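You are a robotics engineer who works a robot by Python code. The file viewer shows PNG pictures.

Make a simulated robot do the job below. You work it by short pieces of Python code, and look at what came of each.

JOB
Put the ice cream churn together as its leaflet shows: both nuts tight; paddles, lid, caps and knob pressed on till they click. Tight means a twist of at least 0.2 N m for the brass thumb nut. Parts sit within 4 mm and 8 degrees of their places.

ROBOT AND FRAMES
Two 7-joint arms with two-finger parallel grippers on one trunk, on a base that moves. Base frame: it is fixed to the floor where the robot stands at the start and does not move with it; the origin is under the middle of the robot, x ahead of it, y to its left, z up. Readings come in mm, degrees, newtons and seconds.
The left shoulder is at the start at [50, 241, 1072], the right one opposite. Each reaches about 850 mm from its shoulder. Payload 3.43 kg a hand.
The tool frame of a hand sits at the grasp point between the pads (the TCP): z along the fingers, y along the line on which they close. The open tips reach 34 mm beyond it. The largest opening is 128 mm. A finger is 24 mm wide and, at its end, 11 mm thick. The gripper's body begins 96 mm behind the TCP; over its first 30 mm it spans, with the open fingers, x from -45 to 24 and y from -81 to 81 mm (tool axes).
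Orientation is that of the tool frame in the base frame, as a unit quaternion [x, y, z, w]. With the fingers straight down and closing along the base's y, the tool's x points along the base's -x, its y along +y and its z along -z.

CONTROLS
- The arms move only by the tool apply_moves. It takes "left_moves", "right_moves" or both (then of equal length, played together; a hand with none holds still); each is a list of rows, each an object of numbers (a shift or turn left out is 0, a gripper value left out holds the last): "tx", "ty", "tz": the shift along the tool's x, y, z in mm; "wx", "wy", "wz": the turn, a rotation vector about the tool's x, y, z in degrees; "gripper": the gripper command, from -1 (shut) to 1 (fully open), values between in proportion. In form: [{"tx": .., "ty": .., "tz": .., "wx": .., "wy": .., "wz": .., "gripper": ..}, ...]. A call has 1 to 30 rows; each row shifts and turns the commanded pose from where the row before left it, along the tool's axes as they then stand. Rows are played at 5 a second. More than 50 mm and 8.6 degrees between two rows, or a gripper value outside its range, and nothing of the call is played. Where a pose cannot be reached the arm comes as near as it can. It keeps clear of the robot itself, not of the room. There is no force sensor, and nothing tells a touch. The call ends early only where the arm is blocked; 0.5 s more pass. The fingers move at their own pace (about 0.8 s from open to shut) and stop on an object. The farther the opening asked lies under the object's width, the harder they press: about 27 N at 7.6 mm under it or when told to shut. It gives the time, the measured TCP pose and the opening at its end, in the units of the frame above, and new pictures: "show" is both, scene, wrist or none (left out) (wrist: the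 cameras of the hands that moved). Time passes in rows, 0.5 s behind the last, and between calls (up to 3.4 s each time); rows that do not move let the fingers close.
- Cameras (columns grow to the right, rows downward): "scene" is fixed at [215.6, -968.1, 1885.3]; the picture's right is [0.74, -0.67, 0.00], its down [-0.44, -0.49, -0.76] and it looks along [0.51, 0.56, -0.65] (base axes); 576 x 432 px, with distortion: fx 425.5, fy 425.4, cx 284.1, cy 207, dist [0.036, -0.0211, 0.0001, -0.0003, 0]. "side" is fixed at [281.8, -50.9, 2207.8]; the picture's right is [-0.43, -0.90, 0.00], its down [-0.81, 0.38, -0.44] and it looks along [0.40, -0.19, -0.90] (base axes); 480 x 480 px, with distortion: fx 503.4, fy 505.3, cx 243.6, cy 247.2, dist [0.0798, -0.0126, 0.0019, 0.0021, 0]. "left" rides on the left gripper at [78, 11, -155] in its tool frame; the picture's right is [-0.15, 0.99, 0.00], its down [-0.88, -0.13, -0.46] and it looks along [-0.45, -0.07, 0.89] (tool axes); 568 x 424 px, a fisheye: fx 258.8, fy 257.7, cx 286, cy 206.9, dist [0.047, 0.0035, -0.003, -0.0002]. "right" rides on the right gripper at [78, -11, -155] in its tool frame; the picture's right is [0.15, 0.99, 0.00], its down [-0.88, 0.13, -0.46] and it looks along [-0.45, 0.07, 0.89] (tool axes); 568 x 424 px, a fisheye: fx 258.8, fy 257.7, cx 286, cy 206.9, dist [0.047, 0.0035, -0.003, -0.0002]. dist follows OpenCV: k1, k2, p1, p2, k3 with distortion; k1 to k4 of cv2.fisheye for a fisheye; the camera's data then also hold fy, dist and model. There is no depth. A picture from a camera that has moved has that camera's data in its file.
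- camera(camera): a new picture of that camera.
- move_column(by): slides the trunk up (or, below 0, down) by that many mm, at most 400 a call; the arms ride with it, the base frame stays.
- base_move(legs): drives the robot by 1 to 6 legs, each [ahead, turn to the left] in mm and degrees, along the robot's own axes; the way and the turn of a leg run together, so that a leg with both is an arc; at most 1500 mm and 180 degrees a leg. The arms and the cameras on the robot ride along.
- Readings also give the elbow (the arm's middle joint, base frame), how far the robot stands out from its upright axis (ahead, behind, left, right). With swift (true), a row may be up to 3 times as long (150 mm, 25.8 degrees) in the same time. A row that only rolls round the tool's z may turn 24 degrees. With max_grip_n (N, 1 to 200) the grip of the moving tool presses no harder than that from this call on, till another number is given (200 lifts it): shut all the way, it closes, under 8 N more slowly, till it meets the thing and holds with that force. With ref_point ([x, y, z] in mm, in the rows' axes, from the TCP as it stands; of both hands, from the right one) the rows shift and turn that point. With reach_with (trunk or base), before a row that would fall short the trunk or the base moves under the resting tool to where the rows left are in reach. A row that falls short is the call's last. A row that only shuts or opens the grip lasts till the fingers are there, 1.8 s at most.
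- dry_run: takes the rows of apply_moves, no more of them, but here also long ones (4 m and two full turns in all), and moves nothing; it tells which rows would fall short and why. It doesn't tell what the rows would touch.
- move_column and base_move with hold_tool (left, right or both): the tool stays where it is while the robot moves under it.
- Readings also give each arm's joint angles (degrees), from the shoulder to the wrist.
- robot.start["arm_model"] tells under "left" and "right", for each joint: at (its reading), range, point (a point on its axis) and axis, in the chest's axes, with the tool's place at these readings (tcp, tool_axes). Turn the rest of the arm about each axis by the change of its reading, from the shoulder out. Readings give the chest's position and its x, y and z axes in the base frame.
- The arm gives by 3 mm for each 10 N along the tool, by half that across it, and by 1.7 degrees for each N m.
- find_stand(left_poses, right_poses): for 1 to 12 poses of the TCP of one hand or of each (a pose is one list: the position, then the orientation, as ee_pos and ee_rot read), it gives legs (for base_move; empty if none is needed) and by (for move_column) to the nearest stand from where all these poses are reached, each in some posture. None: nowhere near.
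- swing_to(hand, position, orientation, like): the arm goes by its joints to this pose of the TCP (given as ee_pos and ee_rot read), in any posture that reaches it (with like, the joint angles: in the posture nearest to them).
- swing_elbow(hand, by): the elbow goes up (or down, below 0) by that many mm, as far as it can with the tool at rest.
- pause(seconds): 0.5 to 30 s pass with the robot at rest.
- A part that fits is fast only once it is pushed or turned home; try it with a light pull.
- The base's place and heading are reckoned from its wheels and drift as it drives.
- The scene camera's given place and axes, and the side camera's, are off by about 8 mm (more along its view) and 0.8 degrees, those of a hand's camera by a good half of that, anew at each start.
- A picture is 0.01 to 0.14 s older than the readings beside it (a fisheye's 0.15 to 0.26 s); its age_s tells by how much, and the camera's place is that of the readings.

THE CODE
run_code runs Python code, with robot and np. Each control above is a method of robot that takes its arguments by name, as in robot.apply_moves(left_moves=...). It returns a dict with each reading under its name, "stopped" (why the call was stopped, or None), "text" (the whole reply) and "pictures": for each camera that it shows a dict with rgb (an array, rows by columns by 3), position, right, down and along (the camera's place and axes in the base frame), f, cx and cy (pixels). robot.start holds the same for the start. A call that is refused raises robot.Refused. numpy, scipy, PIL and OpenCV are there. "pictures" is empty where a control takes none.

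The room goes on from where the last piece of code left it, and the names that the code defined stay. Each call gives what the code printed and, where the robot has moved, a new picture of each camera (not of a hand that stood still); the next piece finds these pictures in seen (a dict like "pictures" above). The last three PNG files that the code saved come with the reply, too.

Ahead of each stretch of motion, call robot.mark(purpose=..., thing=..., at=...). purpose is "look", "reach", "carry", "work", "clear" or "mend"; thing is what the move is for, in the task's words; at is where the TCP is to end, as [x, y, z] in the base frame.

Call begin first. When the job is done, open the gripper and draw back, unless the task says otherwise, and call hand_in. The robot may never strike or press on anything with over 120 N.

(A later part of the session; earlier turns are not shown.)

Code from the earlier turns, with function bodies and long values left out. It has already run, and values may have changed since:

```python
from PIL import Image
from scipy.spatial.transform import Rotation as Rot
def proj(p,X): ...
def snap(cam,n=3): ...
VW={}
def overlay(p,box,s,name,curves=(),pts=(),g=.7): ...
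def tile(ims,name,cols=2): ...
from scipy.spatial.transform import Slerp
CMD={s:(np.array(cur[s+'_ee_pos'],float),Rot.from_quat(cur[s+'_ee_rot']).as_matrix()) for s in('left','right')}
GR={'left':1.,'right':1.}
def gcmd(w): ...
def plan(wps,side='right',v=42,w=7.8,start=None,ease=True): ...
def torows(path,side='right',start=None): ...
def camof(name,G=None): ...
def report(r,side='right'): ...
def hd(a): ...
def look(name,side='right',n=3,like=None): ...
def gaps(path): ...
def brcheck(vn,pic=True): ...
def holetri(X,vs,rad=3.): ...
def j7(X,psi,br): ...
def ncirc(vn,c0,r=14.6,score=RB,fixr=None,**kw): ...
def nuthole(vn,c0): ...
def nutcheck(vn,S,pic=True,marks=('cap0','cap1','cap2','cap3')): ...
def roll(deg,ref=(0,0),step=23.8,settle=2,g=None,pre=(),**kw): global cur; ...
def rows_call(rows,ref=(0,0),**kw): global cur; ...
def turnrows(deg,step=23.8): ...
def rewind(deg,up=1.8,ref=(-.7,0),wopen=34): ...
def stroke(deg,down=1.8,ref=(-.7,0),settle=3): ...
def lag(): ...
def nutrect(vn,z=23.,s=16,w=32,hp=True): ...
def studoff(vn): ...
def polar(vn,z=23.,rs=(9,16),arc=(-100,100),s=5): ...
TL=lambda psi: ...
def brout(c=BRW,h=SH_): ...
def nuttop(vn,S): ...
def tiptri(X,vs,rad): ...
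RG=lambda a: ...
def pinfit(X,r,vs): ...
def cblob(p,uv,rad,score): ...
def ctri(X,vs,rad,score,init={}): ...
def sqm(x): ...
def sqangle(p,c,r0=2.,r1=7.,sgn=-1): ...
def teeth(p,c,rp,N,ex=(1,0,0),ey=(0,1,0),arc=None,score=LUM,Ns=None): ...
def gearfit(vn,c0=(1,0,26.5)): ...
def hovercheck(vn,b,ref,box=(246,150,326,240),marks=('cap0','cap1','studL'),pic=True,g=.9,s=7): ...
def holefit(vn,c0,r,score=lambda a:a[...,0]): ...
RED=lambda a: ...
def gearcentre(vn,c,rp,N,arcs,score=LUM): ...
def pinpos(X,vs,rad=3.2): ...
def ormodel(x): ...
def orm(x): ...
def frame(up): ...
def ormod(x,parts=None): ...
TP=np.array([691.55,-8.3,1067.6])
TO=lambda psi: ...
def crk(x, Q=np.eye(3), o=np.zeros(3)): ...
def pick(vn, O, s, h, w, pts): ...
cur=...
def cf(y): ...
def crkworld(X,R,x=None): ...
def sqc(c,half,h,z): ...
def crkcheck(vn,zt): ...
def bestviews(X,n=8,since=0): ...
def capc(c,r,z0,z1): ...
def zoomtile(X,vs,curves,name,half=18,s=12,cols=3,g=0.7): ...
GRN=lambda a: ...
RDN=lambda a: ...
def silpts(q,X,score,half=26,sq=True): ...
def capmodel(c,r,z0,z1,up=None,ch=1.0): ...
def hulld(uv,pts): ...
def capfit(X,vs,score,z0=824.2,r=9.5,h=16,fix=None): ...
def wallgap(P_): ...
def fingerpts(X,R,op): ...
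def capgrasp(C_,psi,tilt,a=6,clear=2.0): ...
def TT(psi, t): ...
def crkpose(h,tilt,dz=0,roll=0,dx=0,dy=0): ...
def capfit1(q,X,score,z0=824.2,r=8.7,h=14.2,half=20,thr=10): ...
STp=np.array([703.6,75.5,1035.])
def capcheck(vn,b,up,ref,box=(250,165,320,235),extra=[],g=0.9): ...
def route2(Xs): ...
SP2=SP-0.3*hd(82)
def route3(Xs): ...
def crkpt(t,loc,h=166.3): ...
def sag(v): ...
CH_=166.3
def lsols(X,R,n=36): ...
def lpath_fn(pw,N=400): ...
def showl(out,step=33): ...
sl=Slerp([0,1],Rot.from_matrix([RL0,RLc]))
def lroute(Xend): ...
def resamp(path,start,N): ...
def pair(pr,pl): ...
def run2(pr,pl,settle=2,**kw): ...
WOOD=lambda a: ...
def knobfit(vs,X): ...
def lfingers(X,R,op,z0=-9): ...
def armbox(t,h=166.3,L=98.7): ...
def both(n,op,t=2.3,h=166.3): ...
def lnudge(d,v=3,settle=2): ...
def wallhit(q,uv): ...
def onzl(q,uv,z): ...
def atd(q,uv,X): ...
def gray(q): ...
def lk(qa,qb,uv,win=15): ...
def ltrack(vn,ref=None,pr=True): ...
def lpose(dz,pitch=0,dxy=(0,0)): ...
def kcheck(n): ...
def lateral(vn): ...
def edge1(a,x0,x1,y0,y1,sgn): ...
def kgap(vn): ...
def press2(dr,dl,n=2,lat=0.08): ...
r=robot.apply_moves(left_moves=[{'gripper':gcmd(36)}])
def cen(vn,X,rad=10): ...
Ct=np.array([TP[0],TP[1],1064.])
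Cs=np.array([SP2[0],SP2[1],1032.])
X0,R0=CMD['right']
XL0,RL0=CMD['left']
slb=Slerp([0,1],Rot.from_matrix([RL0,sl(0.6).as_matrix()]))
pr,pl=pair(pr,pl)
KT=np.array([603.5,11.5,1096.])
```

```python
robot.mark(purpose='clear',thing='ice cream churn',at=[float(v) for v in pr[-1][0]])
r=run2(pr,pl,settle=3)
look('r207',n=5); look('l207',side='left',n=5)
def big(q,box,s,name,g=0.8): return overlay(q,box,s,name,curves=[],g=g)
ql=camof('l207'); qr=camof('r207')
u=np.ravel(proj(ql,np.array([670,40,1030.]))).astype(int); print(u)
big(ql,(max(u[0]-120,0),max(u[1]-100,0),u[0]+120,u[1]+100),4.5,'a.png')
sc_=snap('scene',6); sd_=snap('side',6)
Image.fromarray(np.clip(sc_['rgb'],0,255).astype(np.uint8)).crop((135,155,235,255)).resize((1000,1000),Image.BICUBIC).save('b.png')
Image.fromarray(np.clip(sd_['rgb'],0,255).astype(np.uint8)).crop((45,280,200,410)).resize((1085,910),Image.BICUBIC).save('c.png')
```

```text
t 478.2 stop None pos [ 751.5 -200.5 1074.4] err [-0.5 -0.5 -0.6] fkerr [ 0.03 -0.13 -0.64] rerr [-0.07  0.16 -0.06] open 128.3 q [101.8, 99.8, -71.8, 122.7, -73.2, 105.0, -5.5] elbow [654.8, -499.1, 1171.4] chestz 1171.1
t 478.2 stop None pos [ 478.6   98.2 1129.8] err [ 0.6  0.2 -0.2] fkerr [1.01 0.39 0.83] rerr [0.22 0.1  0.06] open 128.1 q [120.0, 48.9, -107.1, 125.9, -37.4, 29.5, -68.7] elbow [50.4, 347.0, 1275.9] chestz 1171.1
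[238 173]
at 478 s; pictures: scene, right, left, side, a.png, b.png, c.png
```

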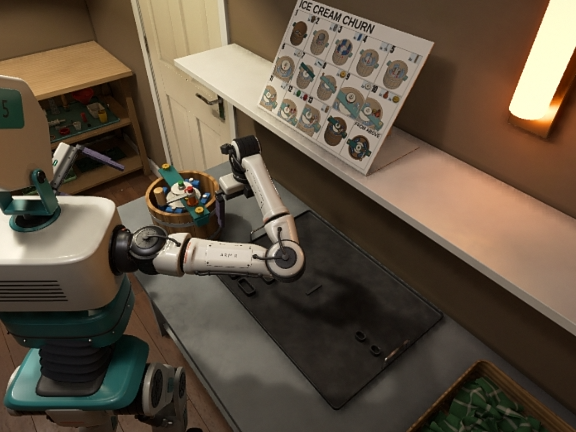

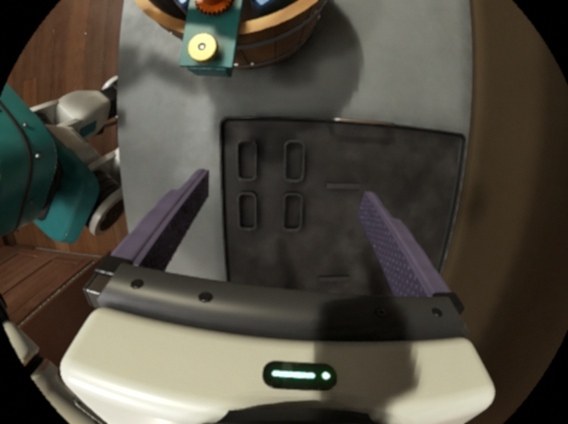

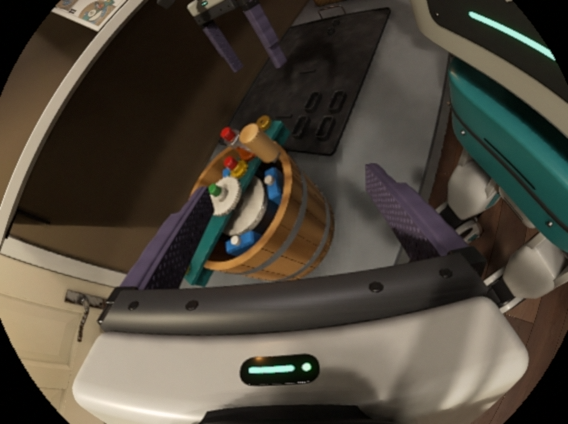

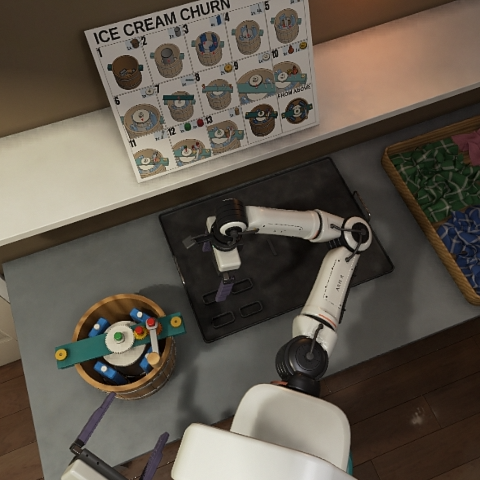

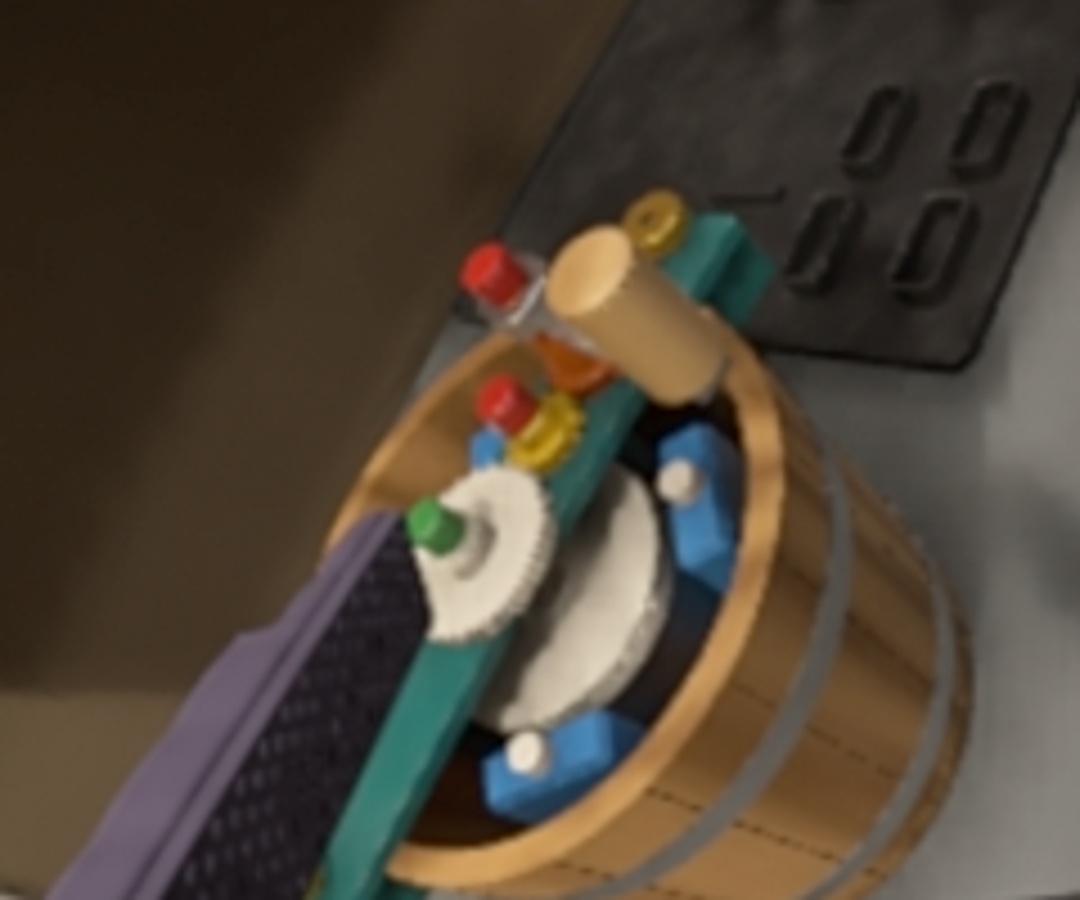

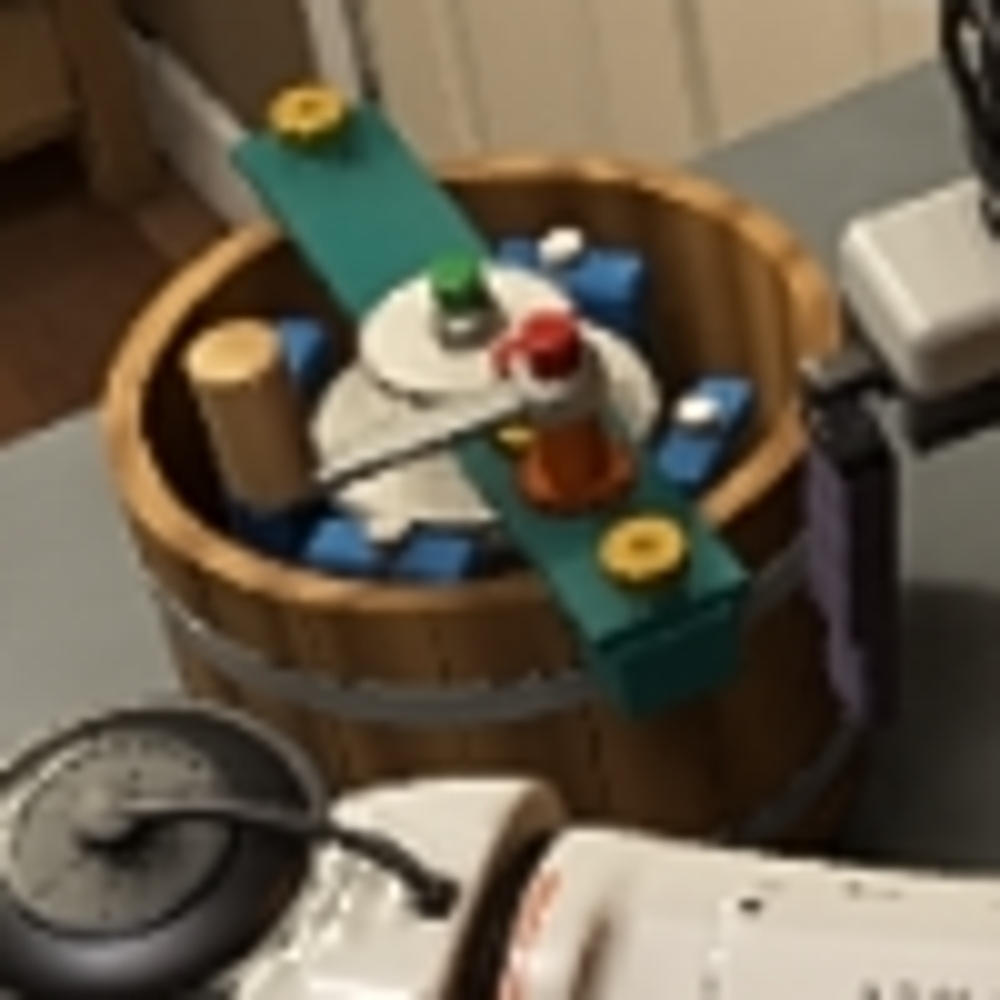

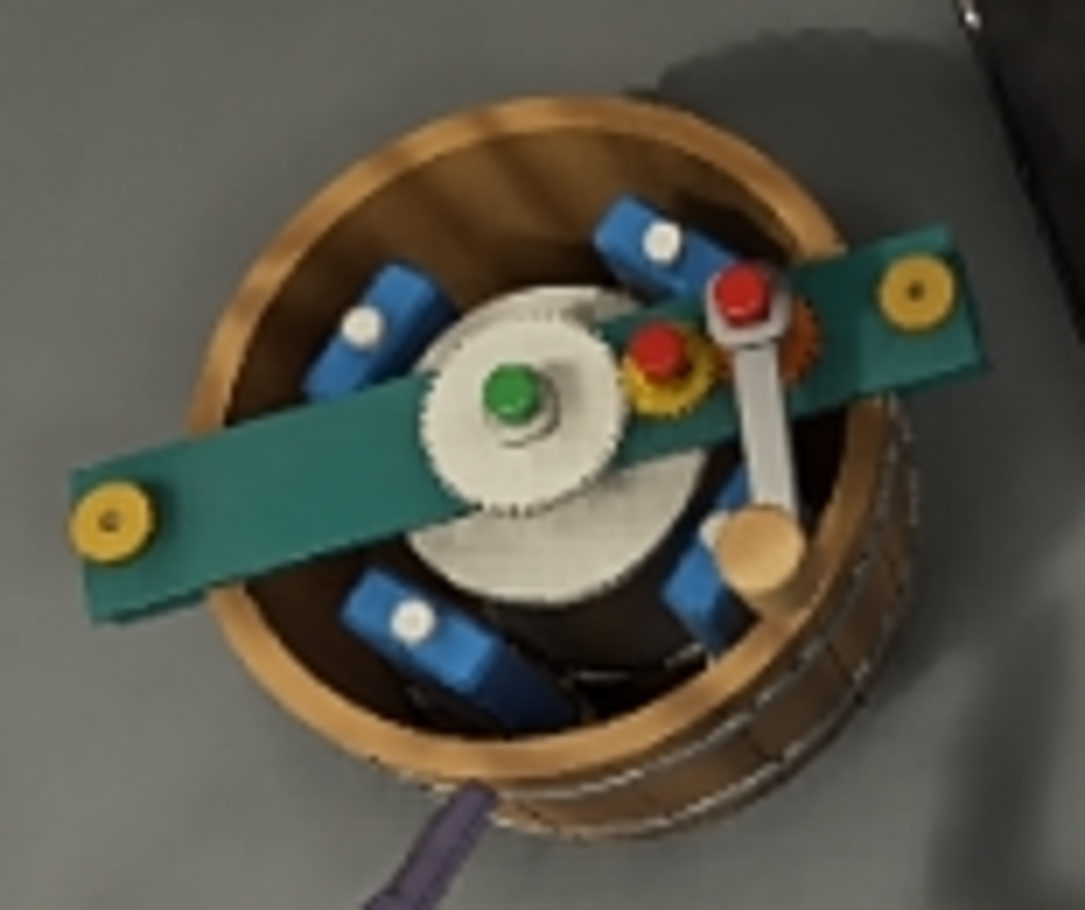

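```python
print([k for k in VW if not (k[0] in 'rl' and k[1:].isdigit())])
def knobcv(t,h=167.2):
    a=np.linspace(0,2*np.pi,40)
    return [np.array([crkpt(t,[90+14.3*np.cos(b),14.3*np.sin(b),z],h) for b in a]) for z in(-4,42.5)]
cs=capc(TP,9,1056,1070)+capc(STp,9,1024.4,1038.4)
name=[k for k in VW if k.lower().startswith('sc')][0]
q=dict(camof(name)); q['rgb']=sc_['rgb']
ims=[overlay(q,(148,175,200,212),14,None,curves=knobcv(t)+cs,g=0.9) for t in(2,6.5)]
ims+=[overlay(ql,(205,110,295,174),8.09,None,curves=knobcv(t)+cs,g=0.9) for t in(2,6.5)]
tile(ims,'a.png',2)
```

```text
['scene', 'side', 'scene6', 'side11', 'side34', 'side42', 'scene42', 'side84', 'scene84', 'side88', 'scene88']
at 478 s; pictures: a.png
```

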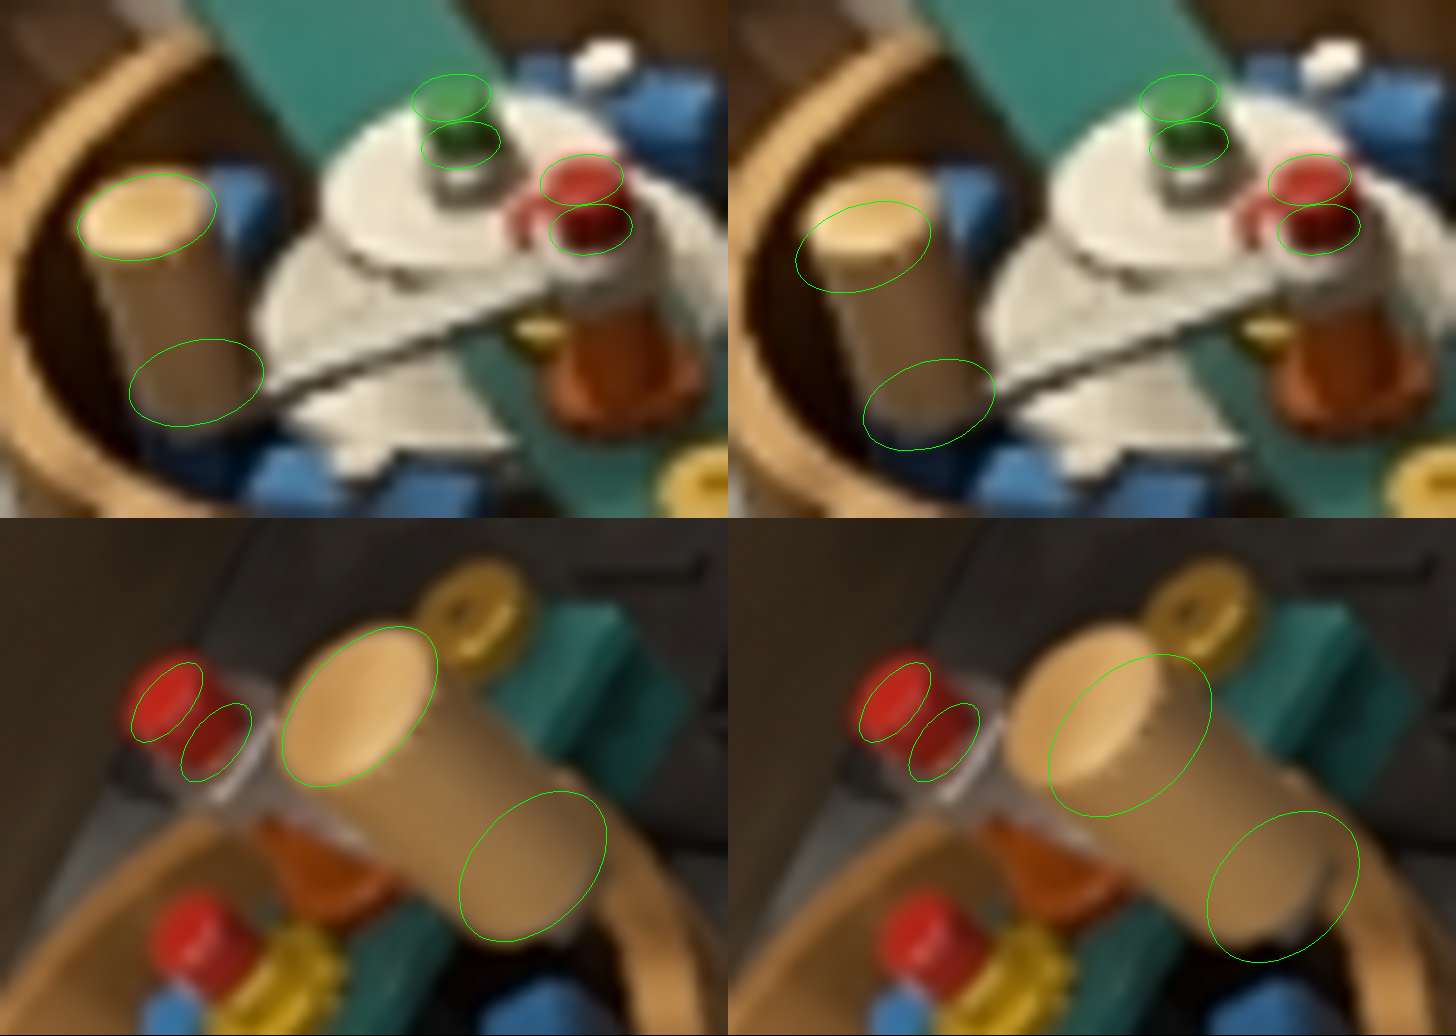

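Request:
hand_in()

```text
Handed in.
```

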